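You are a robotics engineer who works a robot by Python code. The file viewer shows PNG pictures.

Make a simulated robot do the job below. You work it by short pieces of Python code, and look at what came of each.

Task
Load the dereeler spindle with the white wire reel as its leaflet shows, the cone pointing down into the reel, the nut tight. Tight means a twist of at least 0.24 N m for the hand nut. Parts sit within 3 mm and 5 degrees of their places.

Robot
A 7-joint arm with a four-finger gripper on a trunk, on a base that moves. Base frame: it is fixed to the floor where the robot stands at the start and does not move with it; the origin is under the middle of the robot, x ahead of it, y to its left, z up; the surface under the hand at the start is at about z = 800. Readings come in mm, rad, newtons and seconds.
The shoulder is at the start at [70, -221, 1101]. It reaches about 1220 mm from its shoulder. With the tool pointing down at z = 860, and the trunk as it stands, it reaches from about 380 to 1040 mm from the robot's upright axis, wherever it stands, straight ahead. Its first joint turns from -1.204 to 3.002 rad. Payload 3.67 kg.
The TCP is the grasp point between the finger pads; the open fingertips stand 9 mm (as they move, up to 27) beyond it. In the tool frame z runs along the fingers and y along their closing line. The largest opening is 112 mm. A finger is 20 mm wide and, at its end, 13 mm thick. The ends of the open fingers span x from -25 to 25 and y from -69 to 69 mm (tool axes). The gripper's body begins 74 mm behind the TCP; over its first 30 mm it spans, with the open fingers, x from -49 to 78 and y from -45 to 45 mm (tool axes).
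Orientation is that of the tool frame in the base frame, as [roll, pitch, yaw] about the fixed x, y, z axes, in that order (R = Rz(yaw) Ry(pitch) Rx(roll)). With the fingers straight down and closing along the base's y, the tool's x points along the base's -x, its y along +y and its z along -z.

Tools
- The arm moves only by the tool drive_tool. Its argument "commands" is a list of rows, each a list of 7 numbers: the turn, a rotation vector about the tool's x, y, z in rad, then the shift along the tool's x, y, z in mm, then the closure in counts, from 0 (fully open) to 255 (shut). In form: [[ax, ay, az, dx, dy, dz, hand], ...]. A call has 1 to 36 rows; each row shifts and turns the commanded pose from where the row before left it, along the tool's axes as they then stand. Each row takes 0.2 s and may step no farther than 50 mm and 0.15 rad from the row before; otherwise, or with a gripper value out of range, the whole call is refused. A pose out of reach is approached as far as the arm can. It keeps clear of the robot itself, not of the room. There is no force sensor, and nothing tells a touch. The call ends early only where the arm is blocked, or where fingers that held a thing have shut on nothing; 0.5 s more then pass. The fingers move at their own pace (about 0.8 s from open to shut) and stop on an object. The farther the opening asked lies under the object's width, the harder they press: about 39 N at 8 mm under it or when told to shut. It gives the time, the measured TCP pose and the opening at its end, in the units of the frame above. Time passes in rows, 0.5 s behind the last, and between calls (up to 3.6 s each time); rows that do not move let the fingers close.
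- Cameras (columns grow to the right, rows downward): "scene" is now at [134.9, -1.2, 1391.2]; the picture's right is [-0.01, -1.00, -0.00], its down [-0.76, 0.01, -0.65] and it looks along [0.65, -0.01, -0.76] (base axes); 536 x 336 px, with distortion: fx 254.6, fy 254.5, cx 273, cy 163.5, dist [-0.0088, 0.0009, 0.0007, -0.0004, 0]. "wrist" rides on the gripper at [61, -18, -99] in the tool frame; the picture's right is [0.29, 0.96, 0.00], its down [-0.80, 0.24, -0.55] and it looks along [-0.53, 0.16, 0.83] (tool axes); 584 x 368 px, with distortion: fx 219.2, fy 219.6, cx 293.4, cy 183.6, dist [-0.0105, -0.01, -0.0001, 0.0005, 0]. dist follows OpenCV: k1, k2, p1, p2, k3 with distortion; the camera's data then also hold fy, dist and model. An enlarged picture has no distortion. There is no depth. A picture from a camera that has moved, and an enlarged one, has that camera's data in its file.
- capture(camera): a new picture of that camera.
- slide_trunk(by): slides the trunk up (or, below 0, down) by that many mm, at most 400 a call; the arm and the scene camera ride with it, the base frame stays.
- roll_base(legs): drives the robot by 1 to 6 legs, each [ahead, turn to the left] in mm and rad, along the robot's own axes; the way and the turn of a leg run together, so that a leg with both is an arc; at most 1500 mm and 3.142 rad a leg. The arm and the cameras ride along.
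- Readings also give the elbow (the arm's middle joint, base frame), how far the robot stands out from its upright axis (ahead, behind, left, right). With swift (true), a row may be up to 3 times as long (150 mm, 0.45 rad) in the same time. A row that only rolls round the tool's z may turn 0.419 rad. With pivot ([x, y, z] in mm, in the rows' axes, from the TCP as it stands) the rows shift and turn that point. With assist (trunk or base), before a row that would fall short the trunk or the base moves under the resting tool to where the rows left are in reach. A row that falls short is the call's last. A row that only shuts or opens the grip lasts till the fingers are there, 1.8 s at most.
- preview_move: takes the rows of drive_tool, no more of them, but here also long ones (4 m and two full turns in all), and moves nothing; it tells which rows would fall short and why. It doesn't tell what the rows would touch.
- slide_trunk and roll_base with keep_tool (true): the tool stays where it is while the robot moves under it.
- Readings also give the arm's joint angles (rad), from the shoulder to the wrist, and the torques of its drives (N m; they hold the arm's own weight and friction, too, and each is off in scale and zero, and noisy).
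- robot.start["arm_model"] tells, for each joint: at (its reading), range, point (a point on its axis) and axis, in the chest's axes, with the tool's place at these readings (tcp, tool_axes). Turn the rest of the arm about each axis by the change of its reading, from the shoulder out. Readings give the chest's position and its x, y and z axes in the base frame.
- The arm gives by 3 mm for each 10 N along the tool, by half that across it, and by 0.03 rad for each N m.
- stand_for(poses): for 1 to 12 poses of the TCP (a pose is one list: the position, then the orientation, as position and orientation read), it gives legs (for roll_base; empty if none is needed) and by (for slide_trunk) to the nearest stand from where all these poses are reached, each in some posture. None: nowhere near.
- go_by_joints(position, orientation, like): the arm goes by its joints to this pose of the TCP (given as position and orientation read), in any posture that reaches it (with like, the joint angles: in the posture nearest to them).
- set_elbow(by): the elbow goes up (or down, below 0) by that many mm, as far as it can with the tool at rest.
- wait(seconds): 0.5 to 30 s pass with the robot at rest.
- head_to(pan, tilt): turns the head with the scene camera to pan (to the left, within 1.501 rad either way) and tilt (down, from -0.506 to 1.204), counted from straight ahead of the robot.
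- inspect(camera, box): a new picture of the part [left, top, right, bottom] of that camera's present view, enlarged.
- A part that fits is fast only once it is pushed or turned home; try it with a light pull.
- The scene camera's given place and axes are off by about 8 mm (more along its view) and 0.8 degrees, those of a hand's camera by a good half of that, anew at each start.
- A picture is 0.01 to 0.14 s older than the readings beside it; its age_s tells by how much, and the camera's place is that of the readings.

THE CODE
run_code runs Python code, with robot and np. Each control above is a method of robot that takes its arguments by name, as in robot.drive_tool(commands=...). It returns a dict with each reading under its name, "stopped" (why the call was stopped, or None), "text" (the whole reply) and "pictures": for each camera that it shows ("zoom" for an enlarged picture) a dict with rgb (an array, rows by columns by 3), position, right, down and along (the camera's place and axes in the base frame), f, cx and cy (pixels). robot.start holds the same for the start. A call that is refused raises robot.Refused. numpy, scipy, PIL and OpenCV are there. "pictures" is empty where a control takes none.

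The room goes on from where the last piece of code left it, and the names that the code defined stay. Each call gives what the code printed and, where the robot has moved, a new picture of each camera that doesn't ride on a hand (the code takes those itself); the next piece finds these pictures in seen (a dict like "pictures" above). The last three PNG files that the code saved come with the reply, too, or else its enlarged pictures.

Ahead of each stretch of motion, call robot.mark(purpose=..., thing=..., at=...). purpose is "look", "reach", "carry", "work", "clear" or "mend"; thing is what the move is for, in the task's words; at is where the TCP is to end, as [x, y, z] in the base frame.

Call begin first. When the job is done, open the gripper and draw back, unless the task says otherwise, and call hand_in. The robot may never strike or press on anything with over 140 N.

Request:
begin()

```text
The code runs in /workdir/runs/start0.
t: 0.0
position: [632.7, -53.9, 1116.5]
orientation: [-3.14, 0.0, 3.141]
finger_gap: 111.9
joint angles: [2.826, 0.063, 0.396, 1.922, -0.215, -0.96, 0.485]
joint torques: [30.24, 6.07, 3.26, -14.44, 0.26, 0.01, -0.04]
elbow: [265.1, -241.3, 1587.4]
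trunk travel left (down, up): [-549.0, 291.0]
robot x, y, heading: [2.4, -3.2, 0.001]
stands out: [701.0, 280.0, 300.0, 317.0]
chest position: [1.1, -0.9, 1100.5]
chest axes: [[1.0, 0.0, -0.0001], [0.0, 1.0, 0.0002], [0.0001, -0.0002, 1.0]]
head pan, tilt: [-0.01, 0.857]
at 0 s; pictures: scene
```

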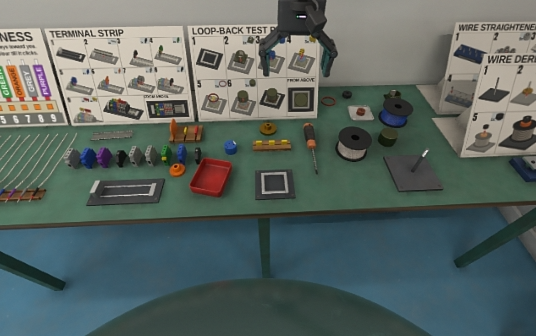

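```python
print(robot.start.keys())
print(robot.start['arm_model'])
from PIL import Image
r=robot.inspect(camera='scene', box=[310,70,460,200])
print(r['text'])
r=robot.inspect(camera='scene', box=[436,40,536,170])
r=robot.capture(camera='wrist')
print(r['pictures']['wrist'].keys())
Image.fromarray(r['pictures']['wrist']['rgb']).save('w.png')
```

```text
dict_keys(['stopped', 'text', 't', 'position', 'orientation', 'finger_gap', 'joint angles', 'joint torques', 'elbow', 'trunk travel left (down, up)', 'robot x, y, heading', 'stands out', 'chest position', 'chest axes', 'head pan, tilt', 'pictures', 'arm_model'])
{'at': [2.82482, 0.06248, 0.39567, 1.92091, -0.2152, -0.95941, 0.48573], 'range': [[-1.15192, 2.96706], [-0.40143, 2.56563], [-2.56563, 2.56563], [0.03491, 2.51327], [-2.86234, 2.86234], [-2.00713, 2.00713], [-3.00197, 3.00197]], 'point': [[69.8, -135.9, 0.1], [69.8, -221.2, 0.1], [118.3, -230.9, 148.1], [263.8, -239.6, 483.7], [396.7, -178.1, 424.8], [633.1, -53.2, 237.5], [633.2, -53.2, 182.5]], 'axis': [[0.0, -1.0, 0.0002], [0.9503, -0.0001, -0.3113], [0.3107, -0.0623, 0.9485], [-0.3483, 0.921, 0.1746], [0.7242, 0.3826, -0.5737], [0.4674, -0.884, 0.0004], [0.0005, -0.0002, -1.0]], 'slides': [False, False, False, False, False, False, False], 'tcp': [633.2, -53.2, 16.0], 'tool_axes': [[-1.0, -0.0006, -0.0005], [-0.0006, 1.0, -0.0002], [0.0005, -0.0002, -1.0]]}
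2.53 times; it has an f, cx and cy of its own
dict_keys(['position', 'right', 'down', 'along', 'f', 'cx', 'cy', 'fy', 'dist', 'model', 'age_s', 'rgb'])
at 0 s; pictures: w.png
```

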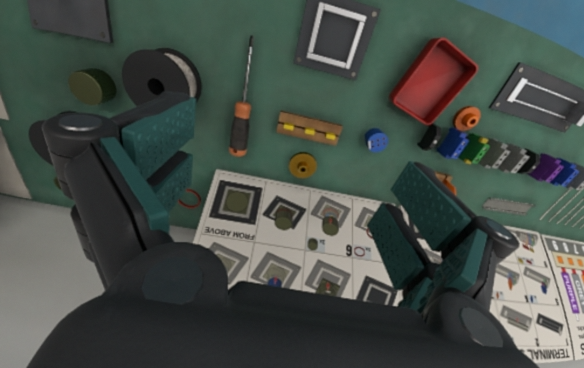

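```python
robot.mark(purpose='look', thing='dereeler leaflet', at=[632.7,-53.9,1116.5])
r=robot.head_to(pan=-0.6, tilt=0.62)
print(r['text'])
print(r['pictures'].keys())
```

```text
t: 1.4
position: [632.7, -53.9, 1116.5]
orientation: [-3.14, 0.0, 3.141]
finger_gap: 111.9
joint angles: [2.826, 0.063, 0.396, 1.922, -0.215, -0.96, 0.485]
joint torques: [30.03, 5.21, 3.5, -14.77, 0.3, 0.1, -0.07]
elbow: [265.1, -241.3, 1587.4]
trunk travel left (down, up): [-549.0, 291.0]
robot x, y, heading: [2.4, -3.2, 0.001]
stands out: [701.0, 280.0, 300.0, 317.0]
chest position: [1.1, -0.9, 1100.5]
chest axes: [[1.0, 0.0, -0.0001], [0.0, 1.0, 0.0002], [0.0001, -0.0002, 1.0]]
head pan, tilt: [-0.6, 0.62]
dict_keys([])
at 1 s; pictures: scene
```

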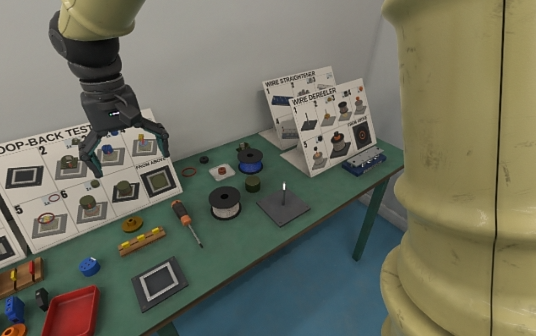

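```python
def zoom(cam, box, name=None, scale=None):
    r=robot.inspect(camera=cam, box=box)
    p=r['pictures']['zoom']
    if name:
        im=Image.fromarray(p['rgb'])
        if scale: im=im.resize((int(im.width*scale),int(im.height*scale)),Image.LANCZOS)
        im.save(name)
    return p
p=zoom('scene',[285,72,380,180],'a.png',2.5); print(p['rgb'].shape)
p=zoom('scene',[175,135,275,225],'b.png',2.5); print(p['rgb'].shape)
p=zoom('scene',[245,168,320,232],'c.png',2.5); print(p['rgb'].shape)
```

```text
(332, 536, 3)
(332, 536, 3)
(332, 536, 3)
at 1 s; pictures: a.png, b.png, c.png
```

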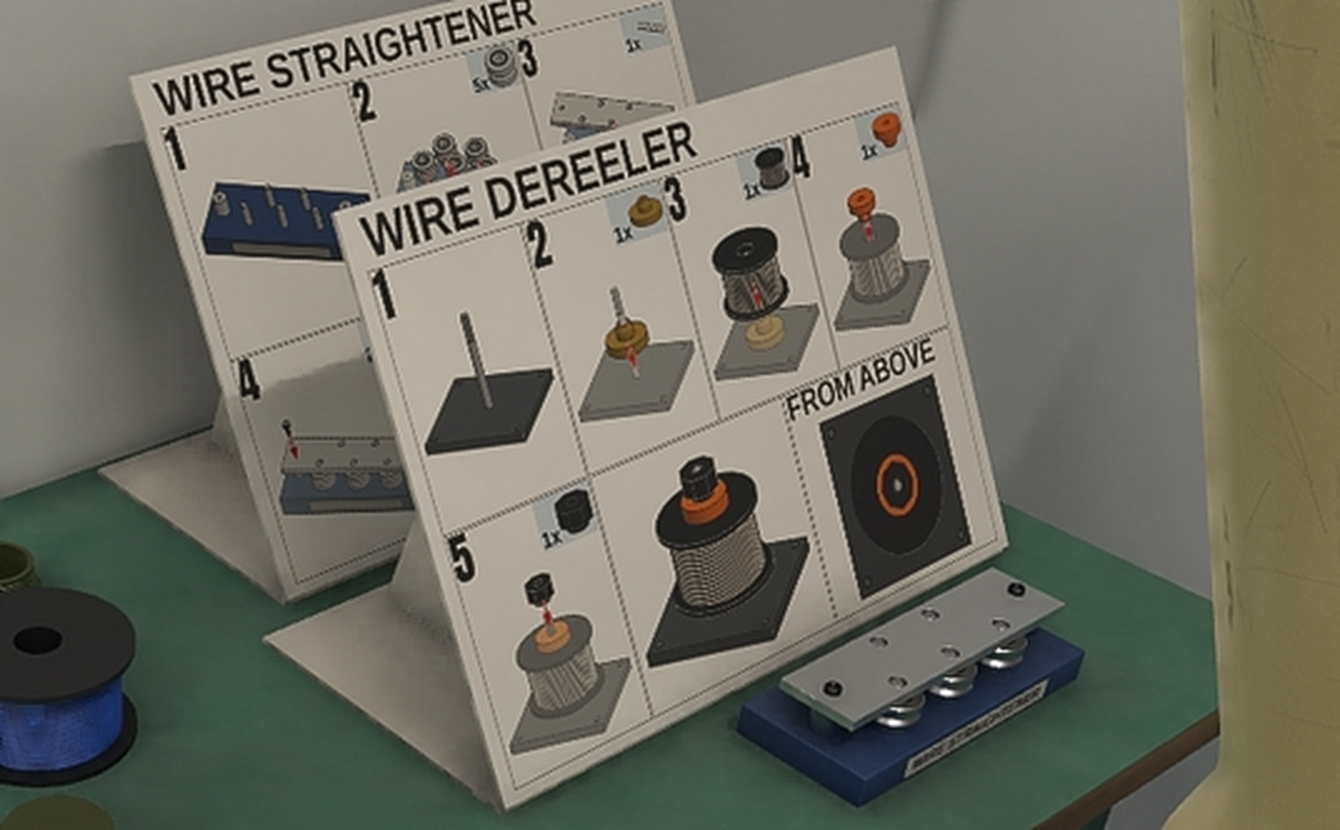

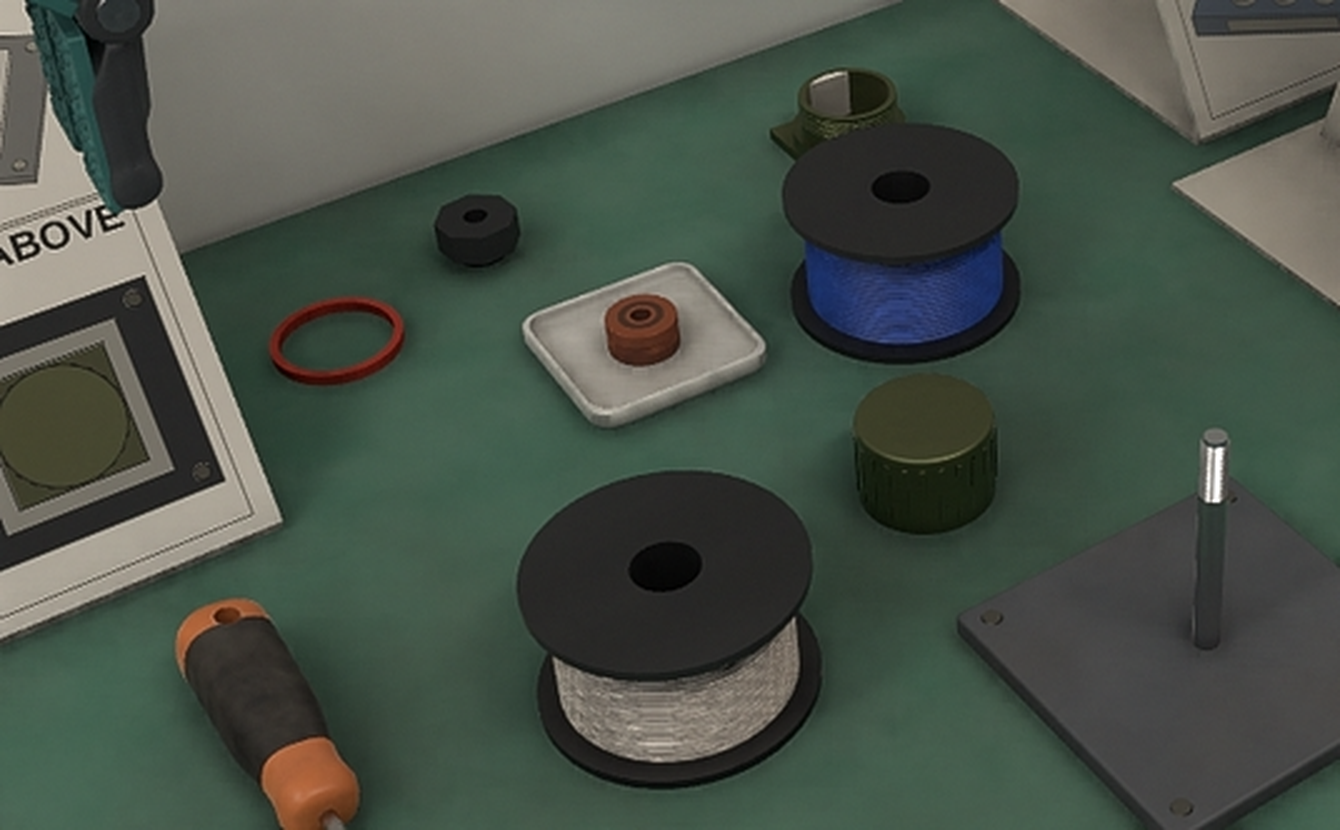

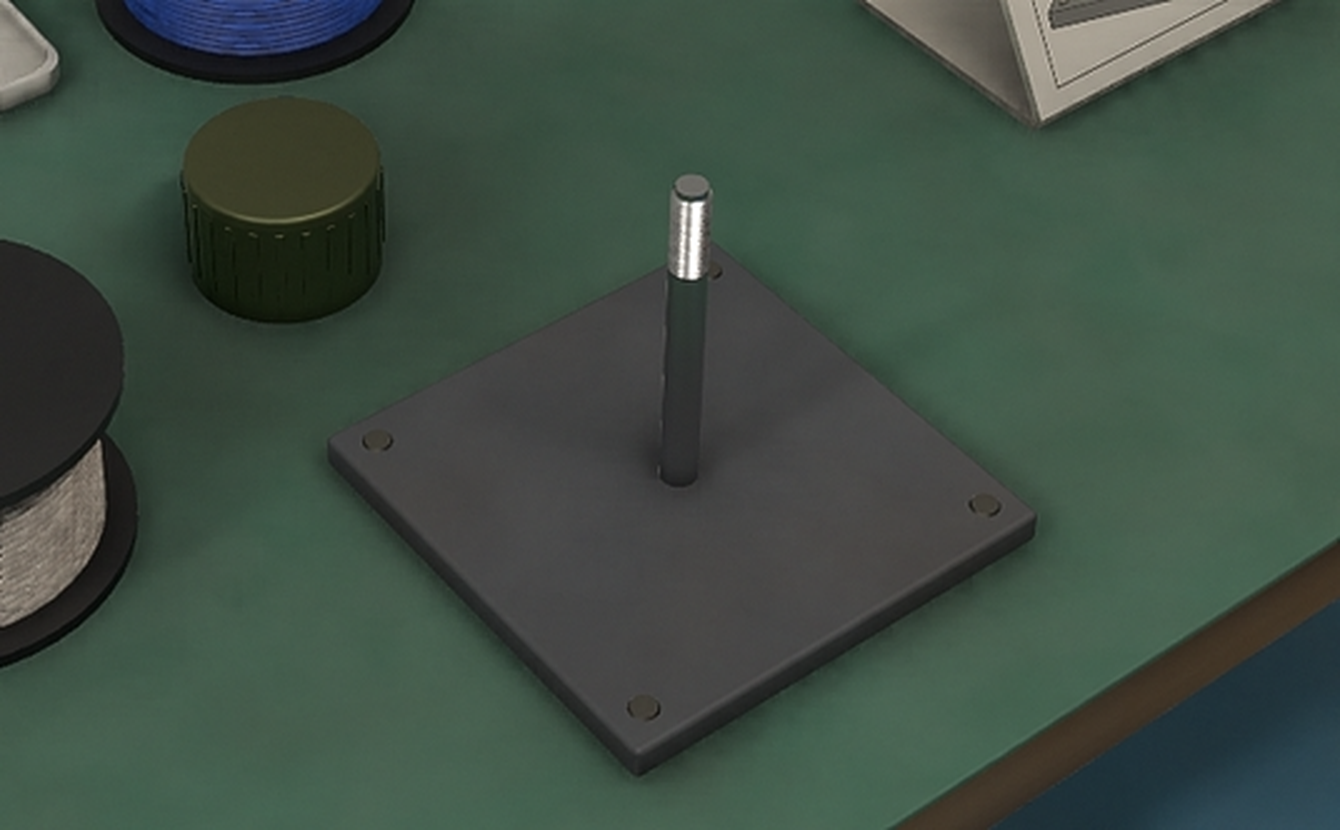

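```python
p=zoom('scene',[302,88,345,135],'a.png',2.5)
p=zoom('scene',[330,80,372,125],'b.png',2.5)
p=zoom('scene',[300,120,372,175],'c.png',2.5)
```

```text
at 1 s; pictures: a.png, b.png, c.png
```

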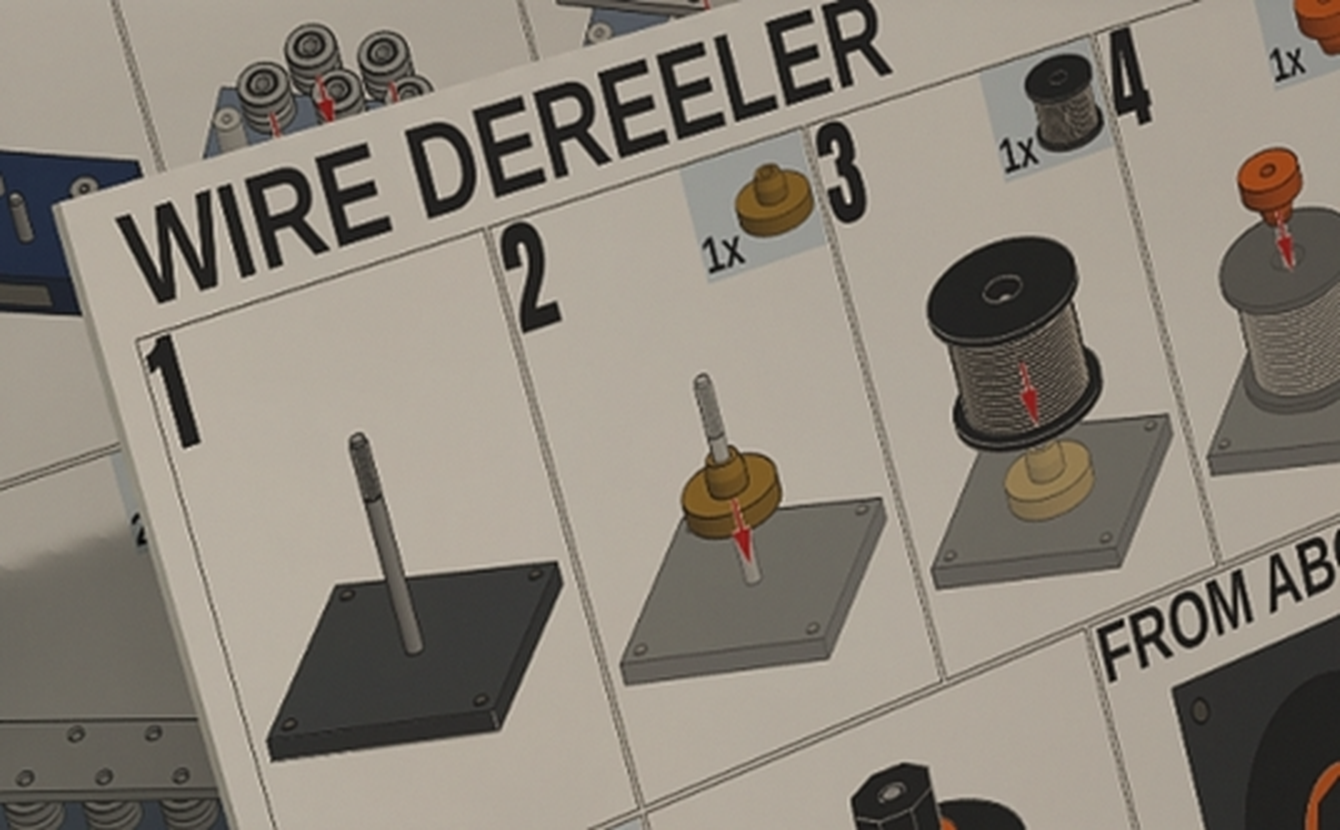

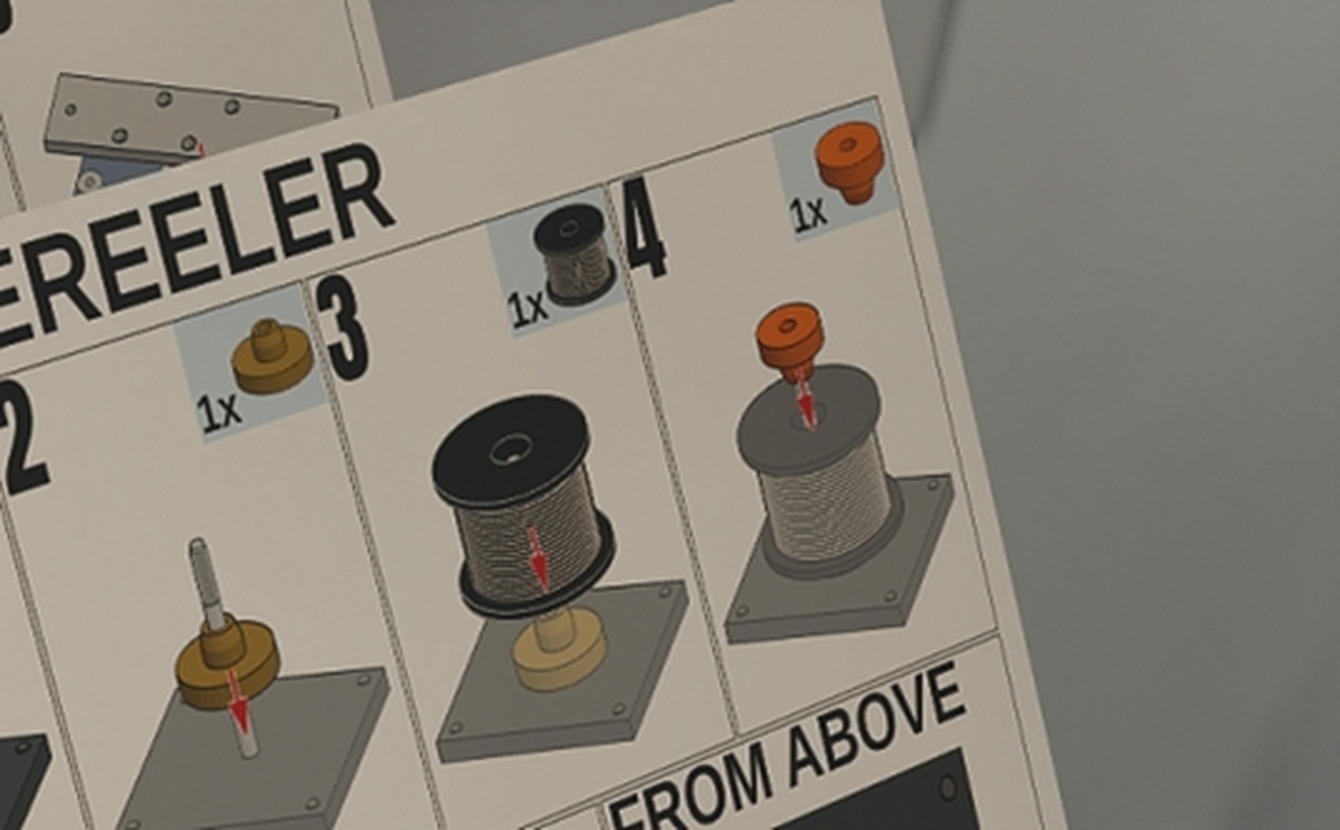

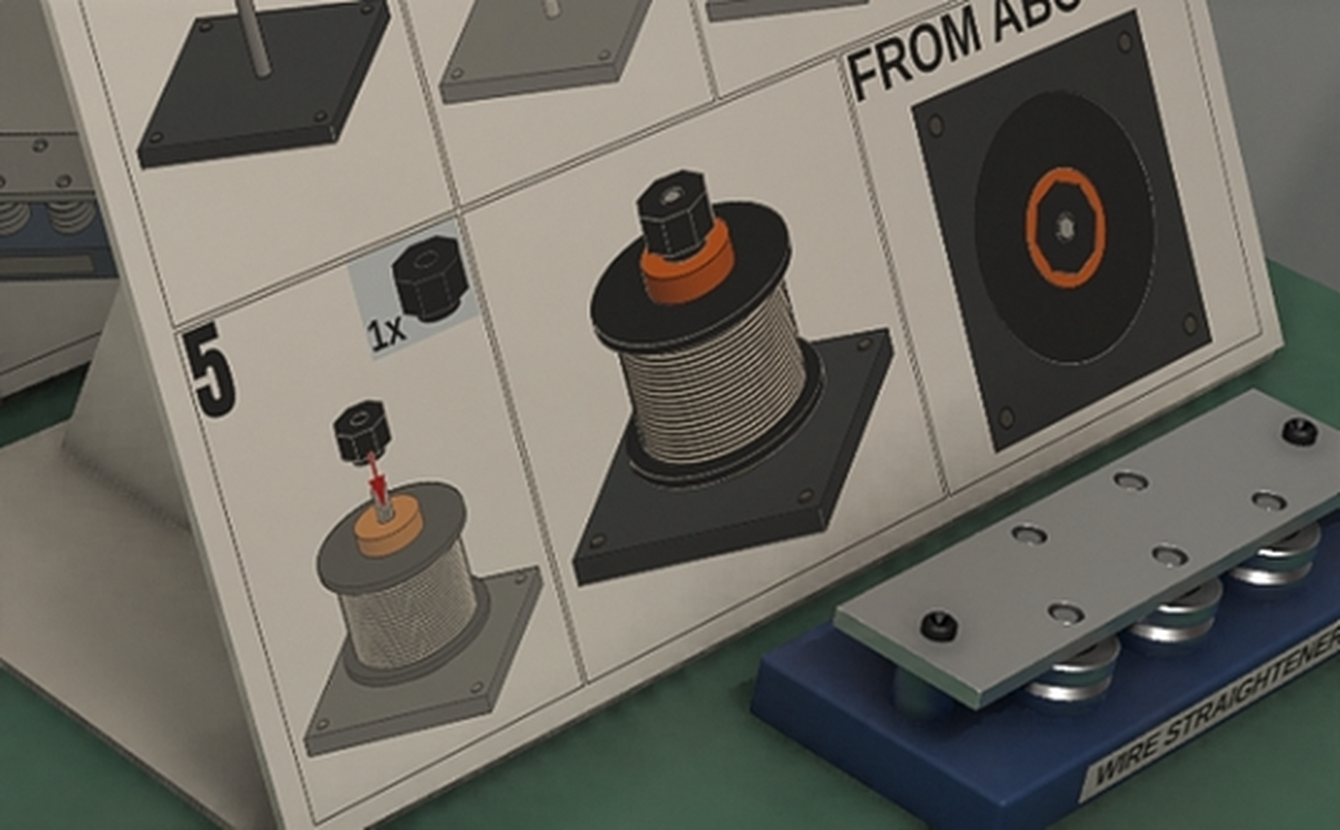

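```python
import cv2, pickle
P={}
def zc(cam,u,v,name,w=None,save=None,scale=2.5):
    W,H=(536,336) if cam=='scene' else (584,368)
    if w is None: w=W/6
    h=w*H/W
    l=min(max(u-w/2,0),W-w); t=min(max(v-h/2,0),H-h)
    p=zoom(cam,[int(round(l)),int(round(t)),int(round(l+w)),int(round(t+h))],save,scale)
    P[name]=p
    return p
p=zc('scene',284,200,'sp0',save='a.png')
print({k:v for k,v in p.items() if k!='rgb'})
zc('scene',135,225,'disc0',save='b.png')
zc('scene',205,163,'nut0',save='c.png')
zc('scene',226,202,'reel0')
P['scene1']=robot.capture(camera='scene')['pictures']['scene']
print({k:v for k,v in P['scene1'].items() if k!='rgb'})
```

```text
{'position': array([ 129.7,  -54.8, 1412.9]), 'right': array([-5.647e-01, -8.253e-01, -1.000e-04]), 'down': array([-0.4792,  0.328 , -0.8141]), 'along': array([ 0.6719, -0.4597, -0.5807]), 'f': 1507.1, 'cx': 202.7, 'cy': -50.3, 'age_s': 0.02}
{'position': array([ 129.7,  -54.8, 1412.9]), 'right': array([-5.647e-01, -8.253e-01, -1.000e-04]), 'down': array([-0.4792,  0.328 , -0.8141]), 'along': array([ 0.6719, -0.4597, -0.5807]), 'f': 254.6, 'cx': 273.0, 'cy': 163.5, 'fy': 254.5, 'dist': array([-0.0088,  0.0009,  0.0007, -0.0004,  0.    ]), 'model': 'radial', 'age_s': 0.02}
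at 1 s; pictures: a.png, b.png, c.png
```

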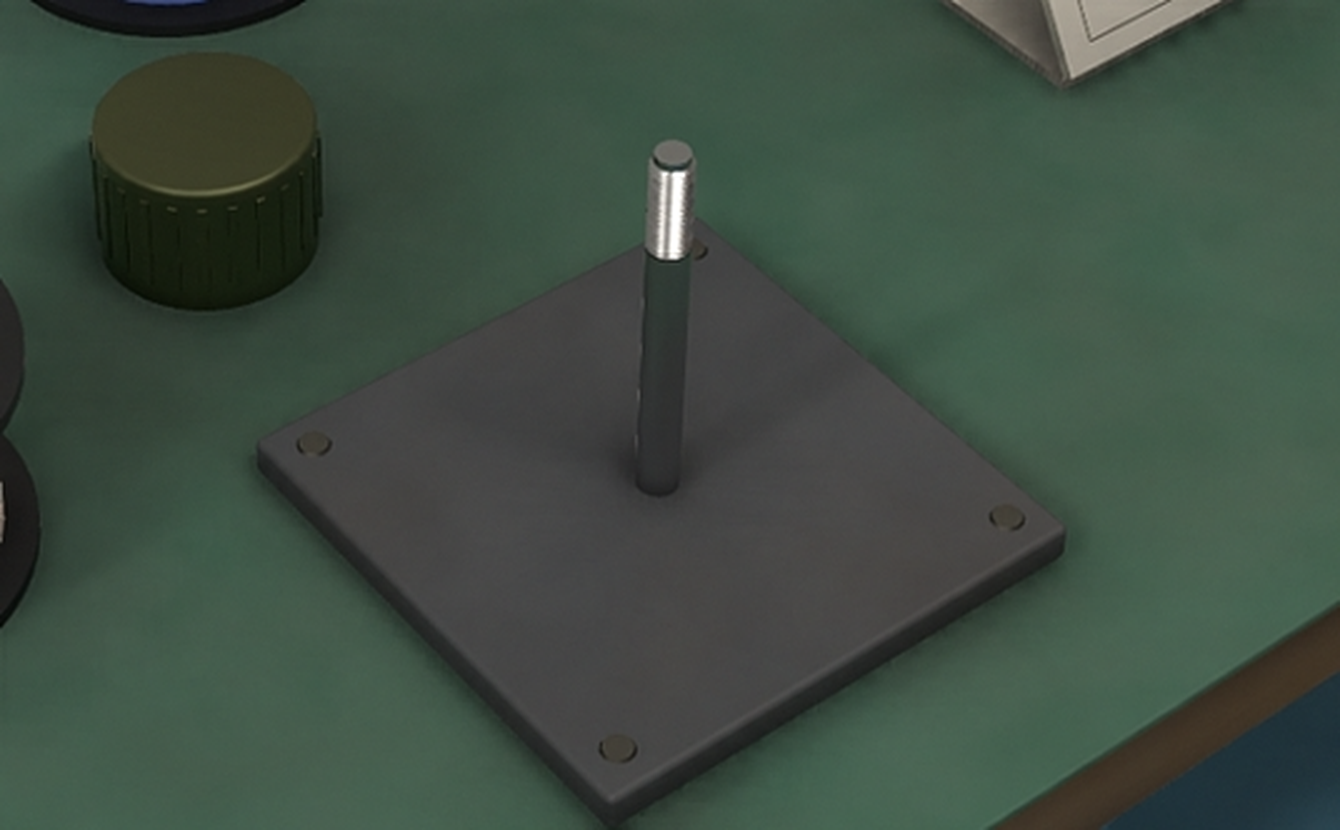

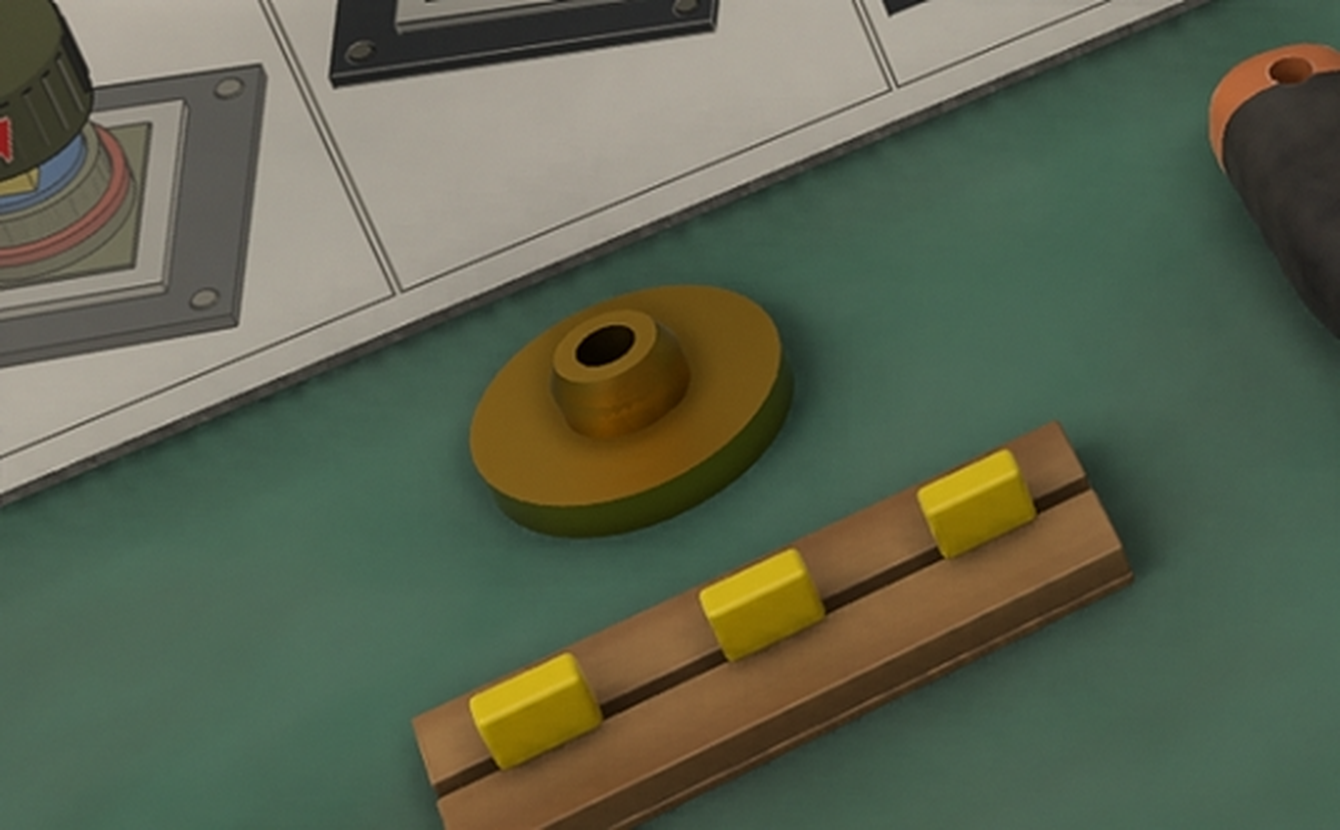

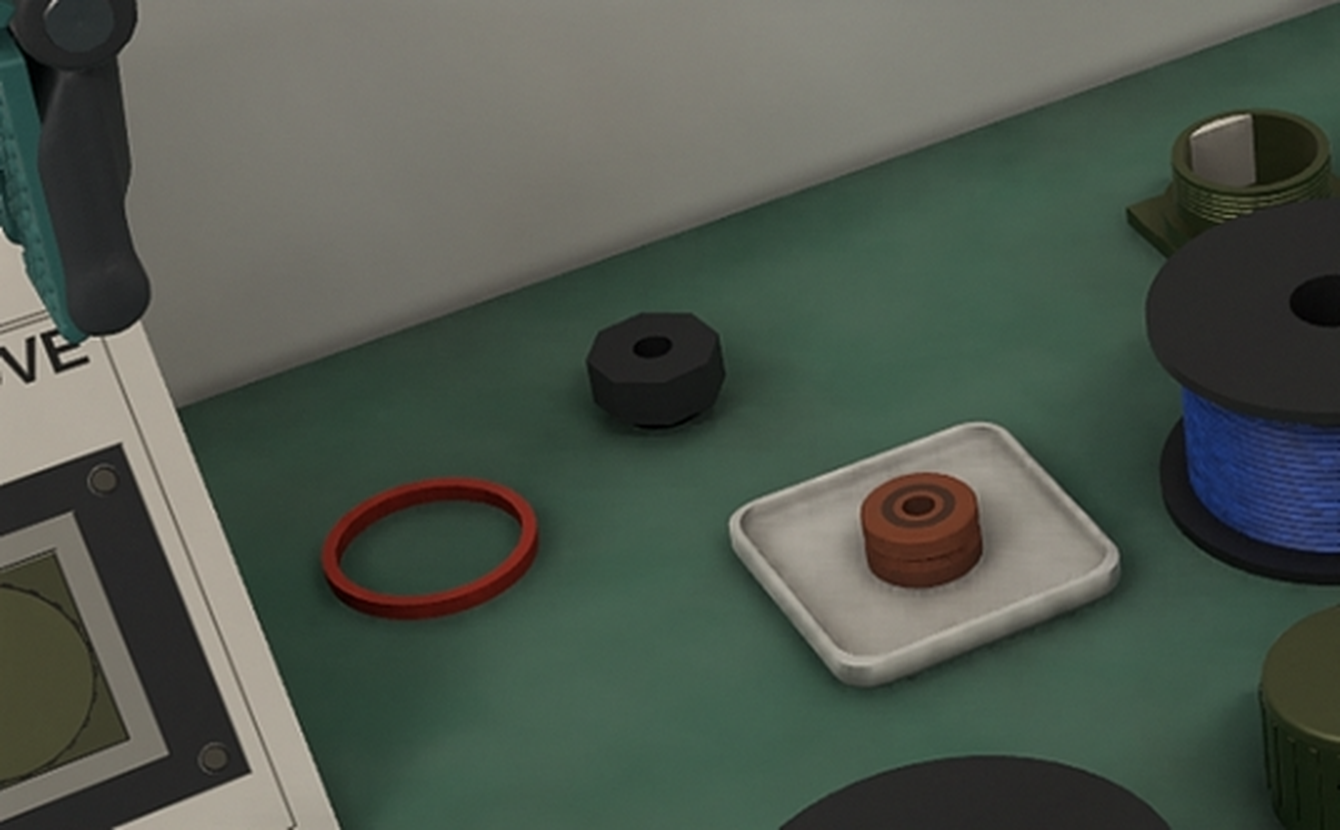

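```python
robot.mark(purpose='look', thing='cone and the other parts', at=[632.7,-53.9,1116.5])
r=robot.head_to(pan=-0.15, tilt=0.8)
P['scene2']=robot.capture(camera='scene')['pictures']['scene']
def proj(p,X):
    X=np.atleast_2d(np.array(X,float))-p['position']
    x=X@p['right']/(X@p['along']); y=X@p['down']/(X@p['along'])
    if 'dist' in p:
        k1,k2,p1,p2,k3=p['dist']; r2=x*x+y*y; s=1+k1*r2+k2*r2**2+k3*r2**3
        x,y=x*s+2*p1*x*y+p2*(r2+2*x*x), y*s+p1*(r2+2*y*y)+2*p2*x*y
    return np.squeeze(np.c_[p['f']*x+p['cx'],p.get('fy',p['f'])*y+p['cy']])
def ray(p,u,v):
    if 'dist' in p:
        K=np.array([[p['f'],0,p['cx']],[0,p['fy'],p['cy']],[0,0,1]])
        x,y=cv2.undistortPoints(np.array([[[u,v]]],float),K,np.array(p['dist']))[0,0]
    else: x,y=(u-p['cx'])/p['f'],(v-p['cy'])/p['f']
    d=x*p['right']+y*p['down']+p['along']
    return np.array(p['position'],float),d/np.linalg.norm(d)
def onz(p,u,v,z):
    o,d=ray(p,u,v); return o+d*(z-o[2])/d[2]
s0=robot.start['pictures']['scene']
c=onz(s0,177,170,810); print(c)
def zat(cam,X,name,save=None,w=None,scale=2.5):
    full=robot.capture(camera=cam)['pictures'][cam]
    u,v=proj(full,X)
    return zc(cam,u,v,name,w,save,scale)
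zat('scene',c,'cone0','a.png')
zat('scene',c+[30,0,0],'cone0w','b.png',w=170)
zat('wrist',c,'cone0h','c.png')
```

```text
[615.07212769 277.83123092 810.        ]
at 3 s; pictures: scene, a.png, b.png, c.png
```

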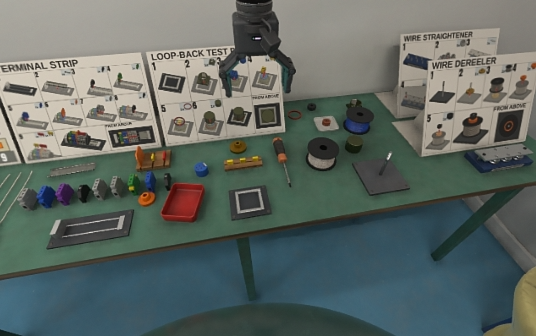

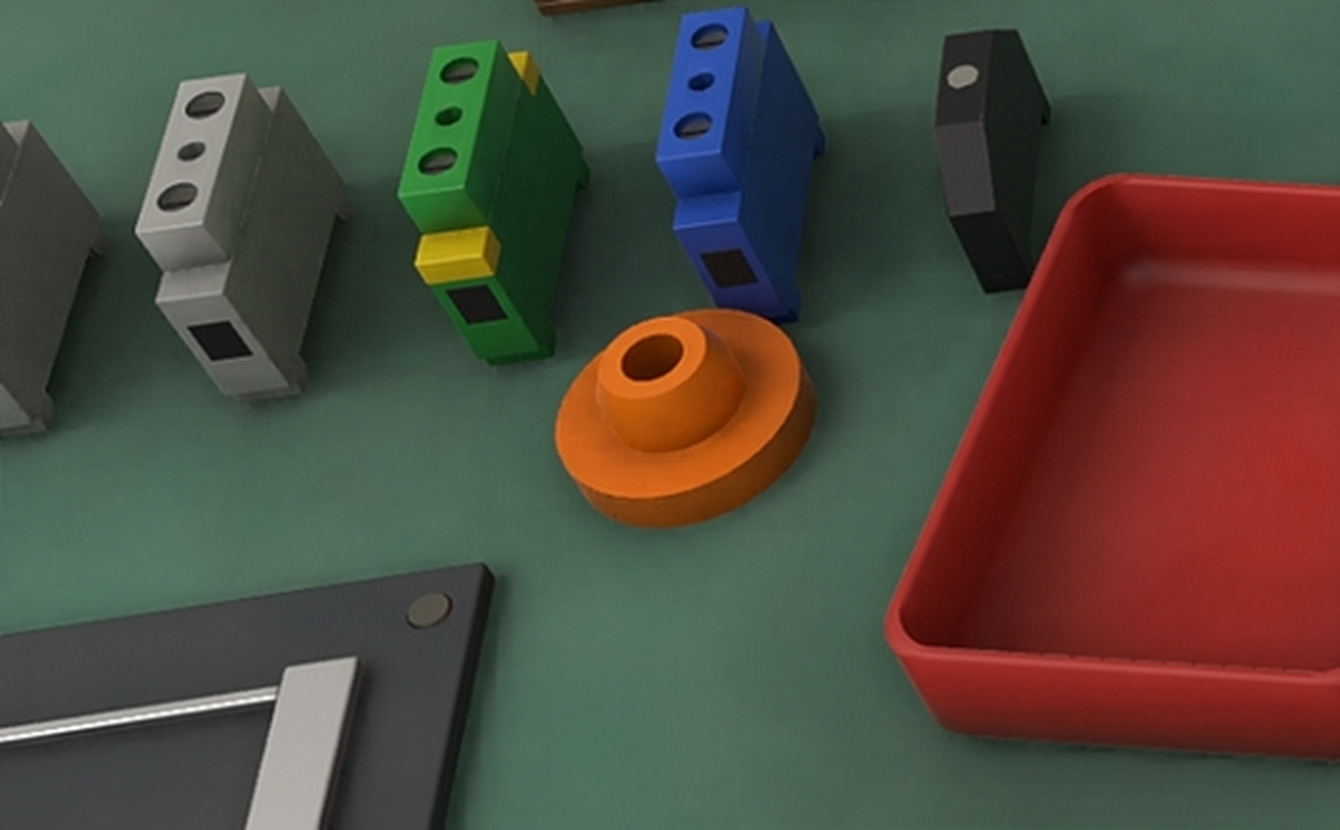

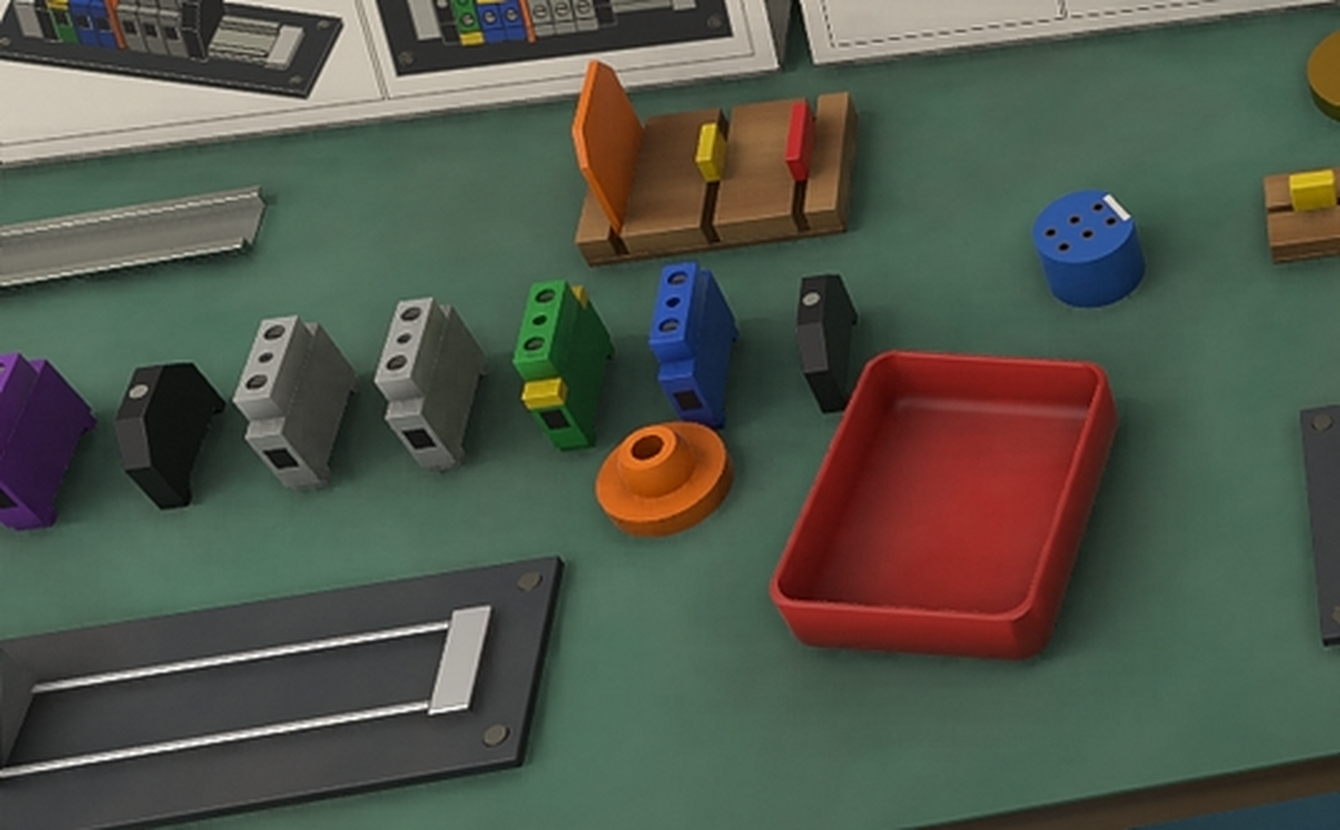

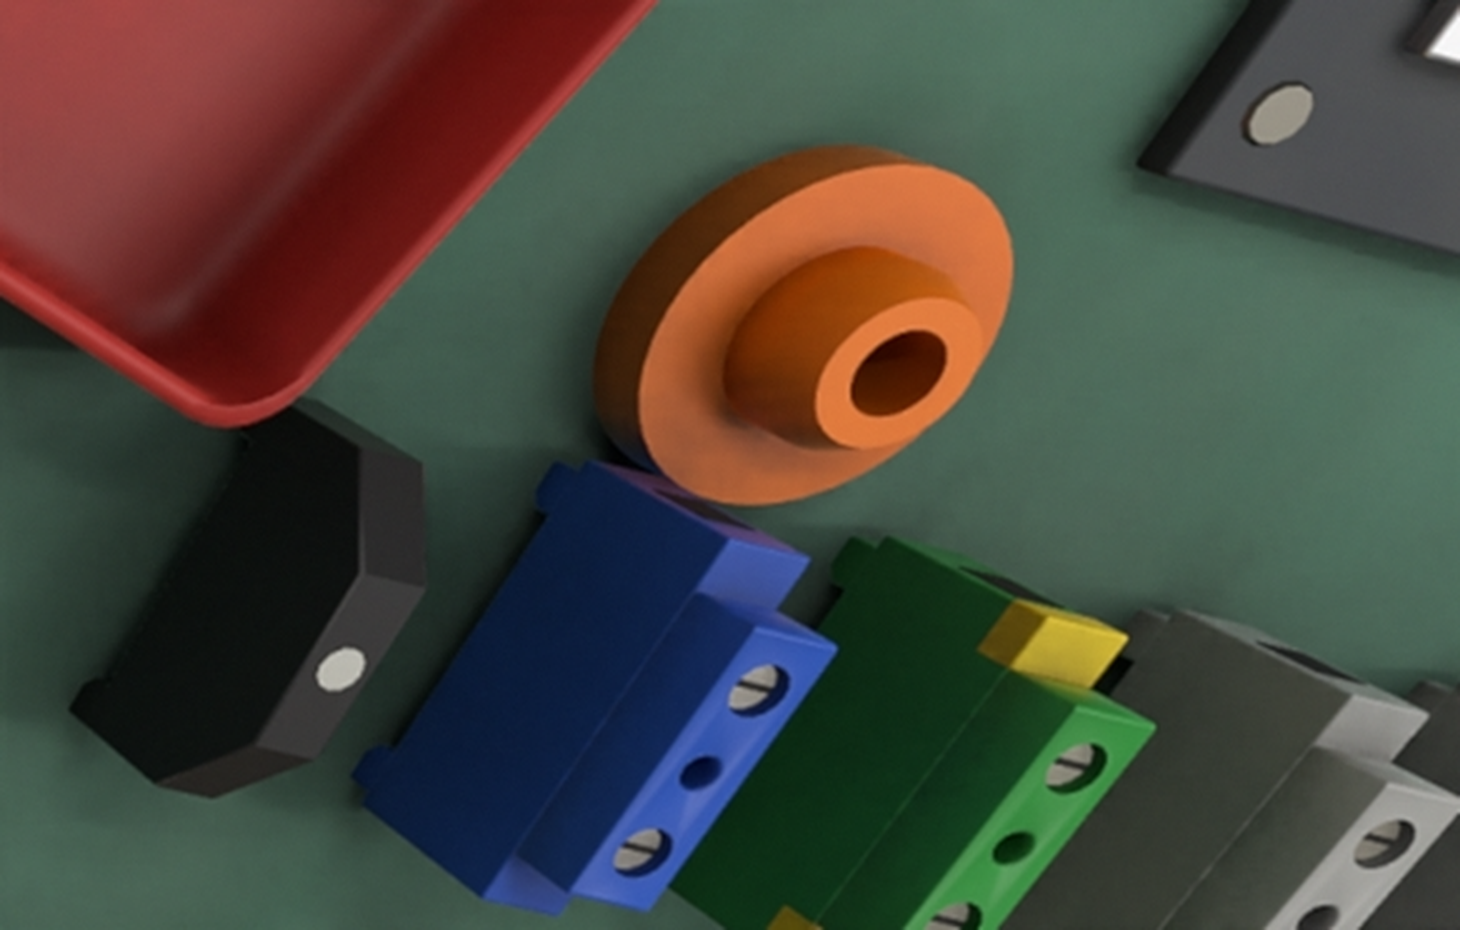

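```python
zc('scene',257,55,'grip0',w=150,save='a.png')
zoom('wrist',[0,0,292,184],'b.png',2.5)
zoom('wrist',[0,60,584,368],'c.png',2.5)
```

```text
at 3 s; pictures: a.png, b.png, c.png
```

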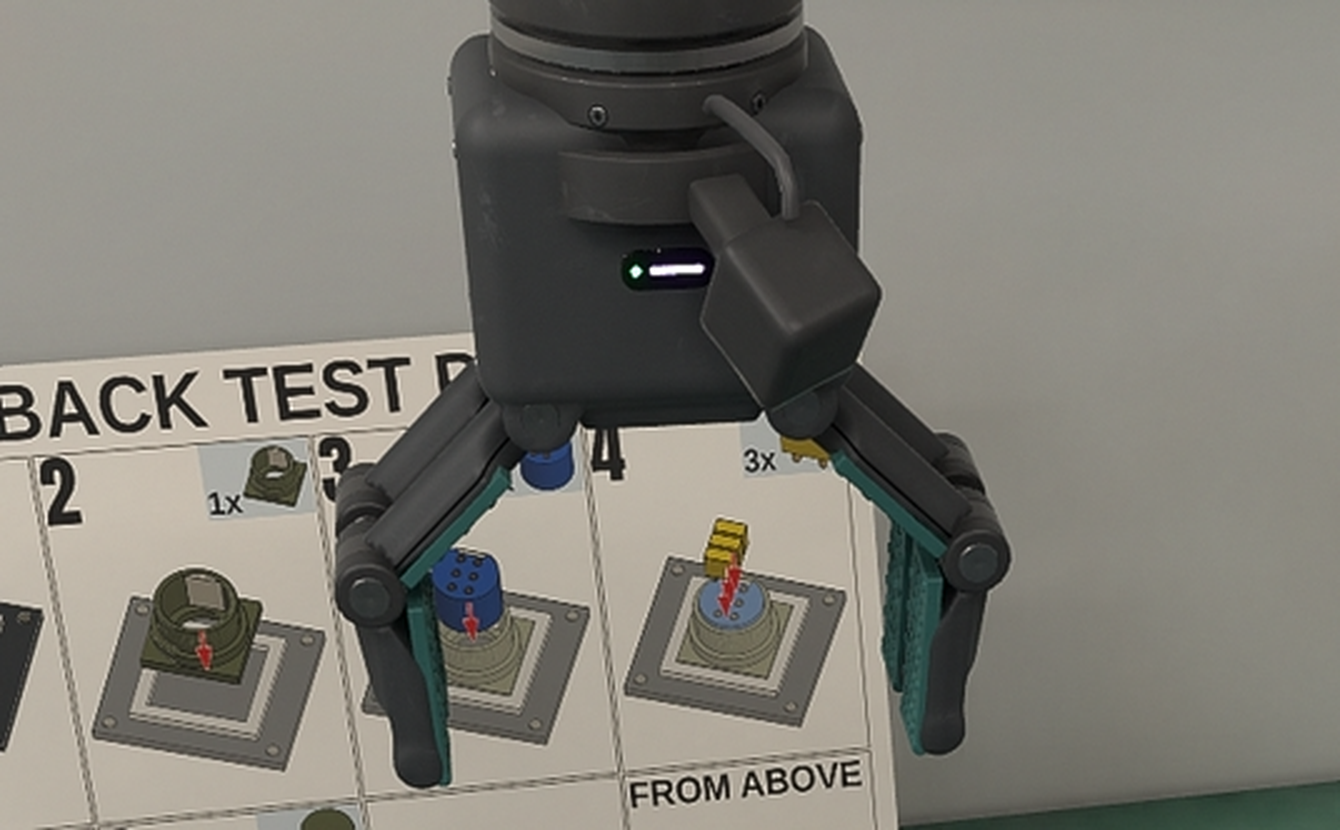

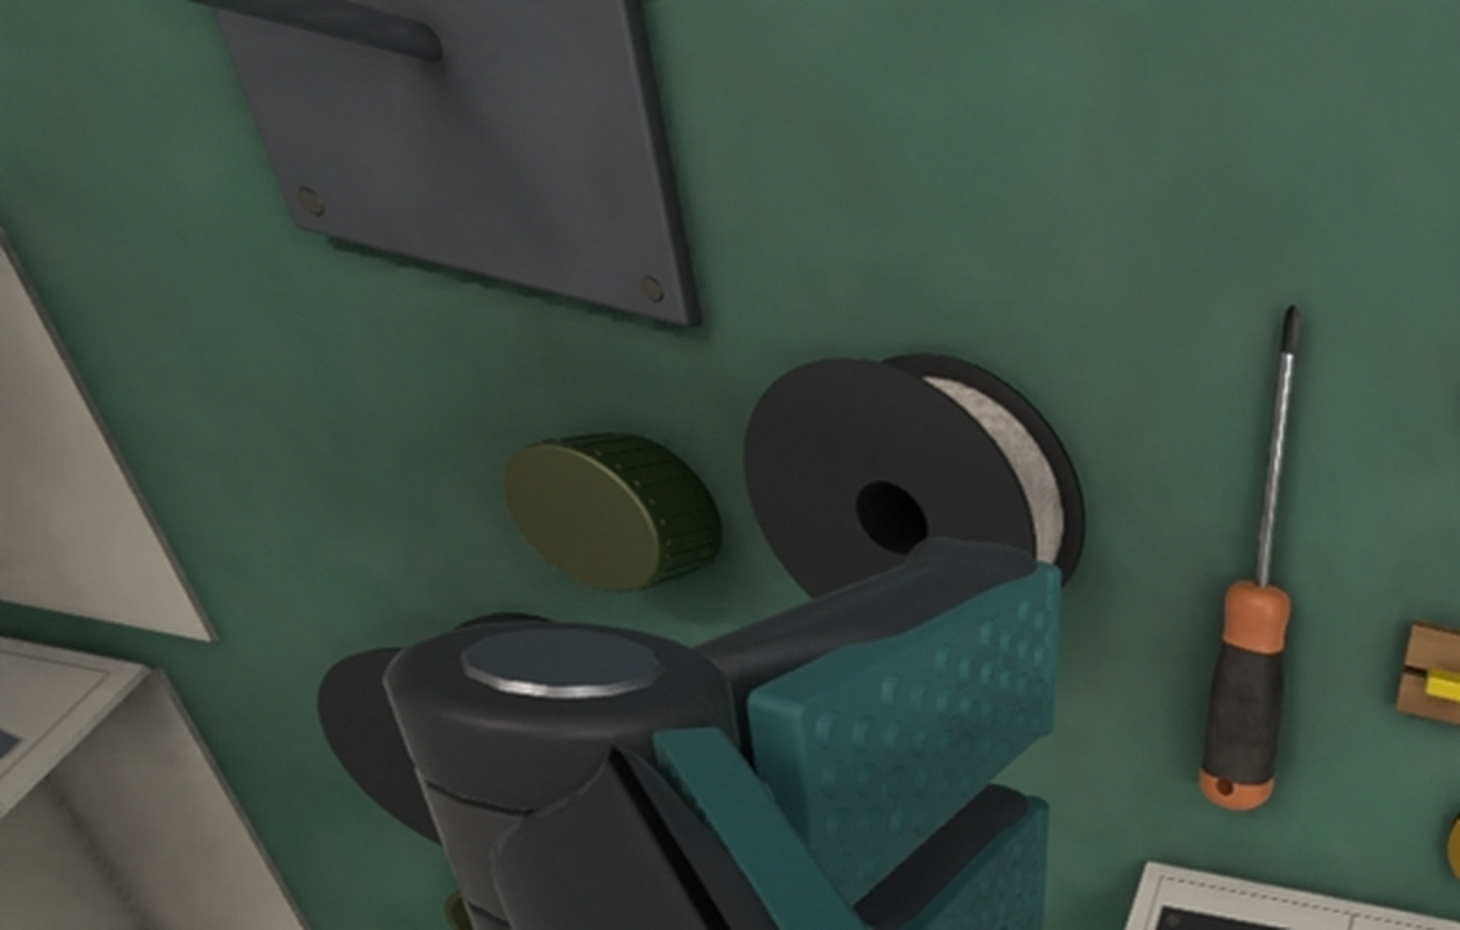

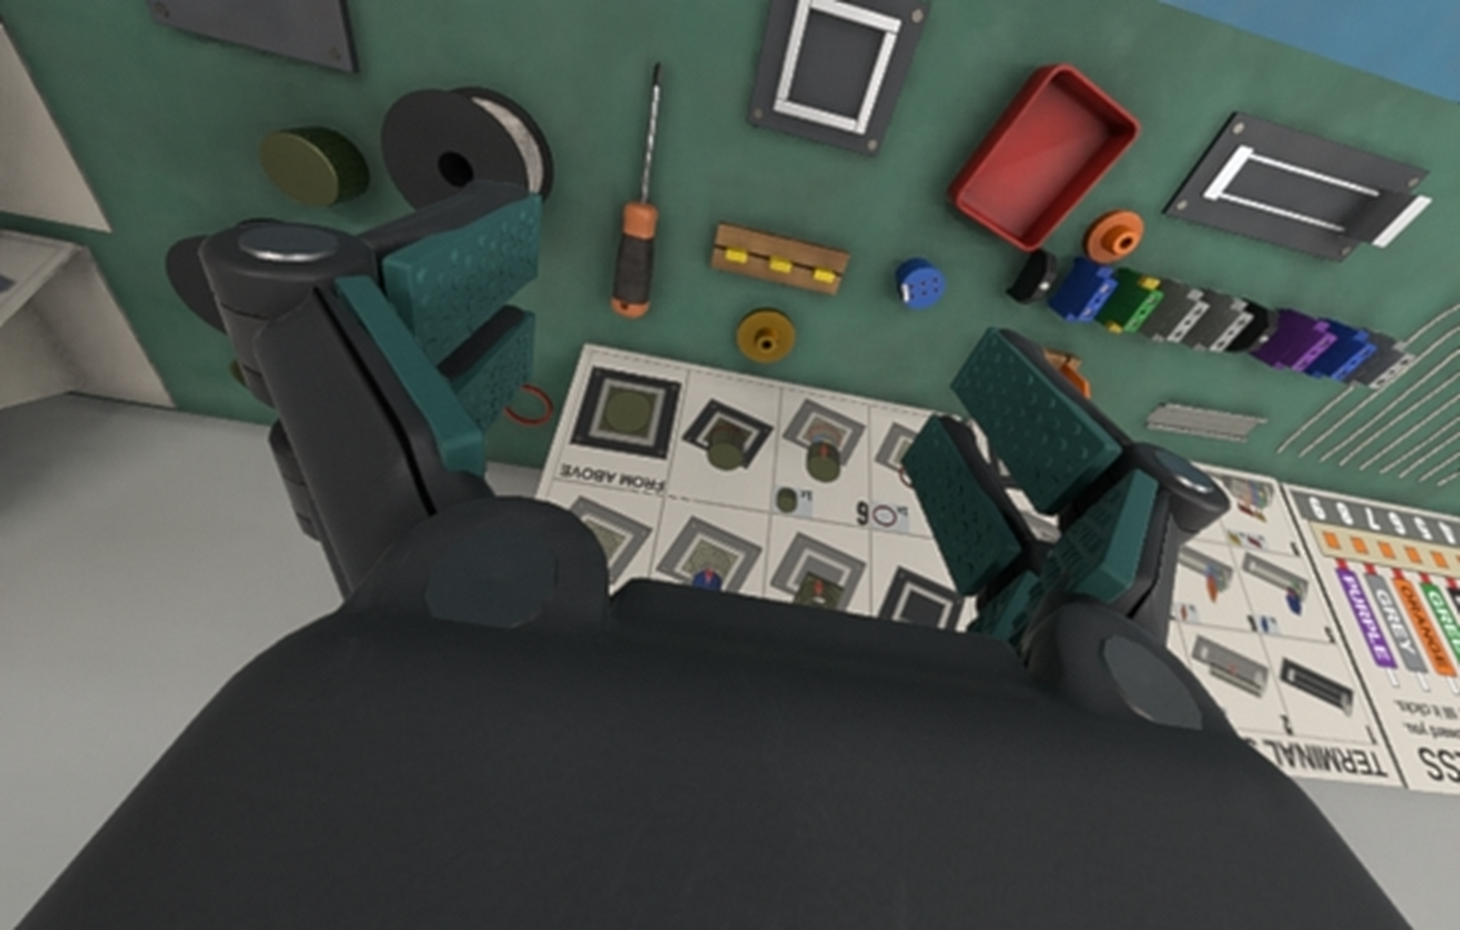

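```python
from scipy.spatial.transform import Rotation as Rot
from scipy.optimize import least_squares
from scipy.ndimage import map_coordinates, gaussian_filter
s2=P['scene2']
G={'disc':onz(s2,238,146,815),'reel':onz(s2,322,150,835),'sp':onz(s2,383,172,820),'nut':onz(s2,312,107,810),'lb':onz(s2,250,202,805),'ts':onz(s2,120,222,805),'cone':c}
for k,v in G.items(): print(k,v.round(1))
for k in ['disc','reel','sp','nut','lb','ts']:
    zat('scene',G[k],k+'_s2')
for k in ['disc','reel','sp','lb','ts']:
    zat('wrist',G[k],k+'_w0')
zat('wrist',G['sp']+[40,40,-10],'sp_w0b')
P['w0']=robot.capture(camera='wrist')['pictures']['wrist']
P['cone_s2']=P['cone0']; P['cone_w0']=P['cone0h']
def mosaic(names,fn,cols=2,scale=1.3):
    ims=[Image.fromarray(P[n]['rgb']) if isinstance(n,str) else Image.fromarray(n) for n in names]
    W=max(i.width for i in ims); H=max(i.height for i in ims)
    rows=(len(ims)+cols-1)//cols
    M=Image.new('RGB',(W*cols,H*rows))
    for i,im in enumerate(ims): M.paste(im,((i%cols)*W,(i//cols)*H))
    M=M.resize((int(M.width*scale),int(M.height*scale)),Image.LANCZOS); M.save(fn)
mosaic([k+'_s2' for k in ['disc','reel','sp','nut','lb','ts']],'a.png',scale=1)
mosaic([k+'_w0' for k in ['disc','reel','sp','lb','ts']]+['sp_w0b'],'b.png',scale=1)
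print(P['disc_s2']['rgb'].shape,P['disc_w0']['rgb'].shape)
```

```text
disc [797.5   8.1 815. ]
reel [ 714.7 -261.3  835. ]
sp [ 606.1 -425.1  820. ]
nut [ 998.5 -305.1  810. ]
lb [566.2 -12.3 805. ]
ts [553.1 334.8 805. ]
cone [615.1 277.8 810. ]
(332, 536, 3) (372, 584, 3)
at 3 s; pictures: a.png, b.png
```

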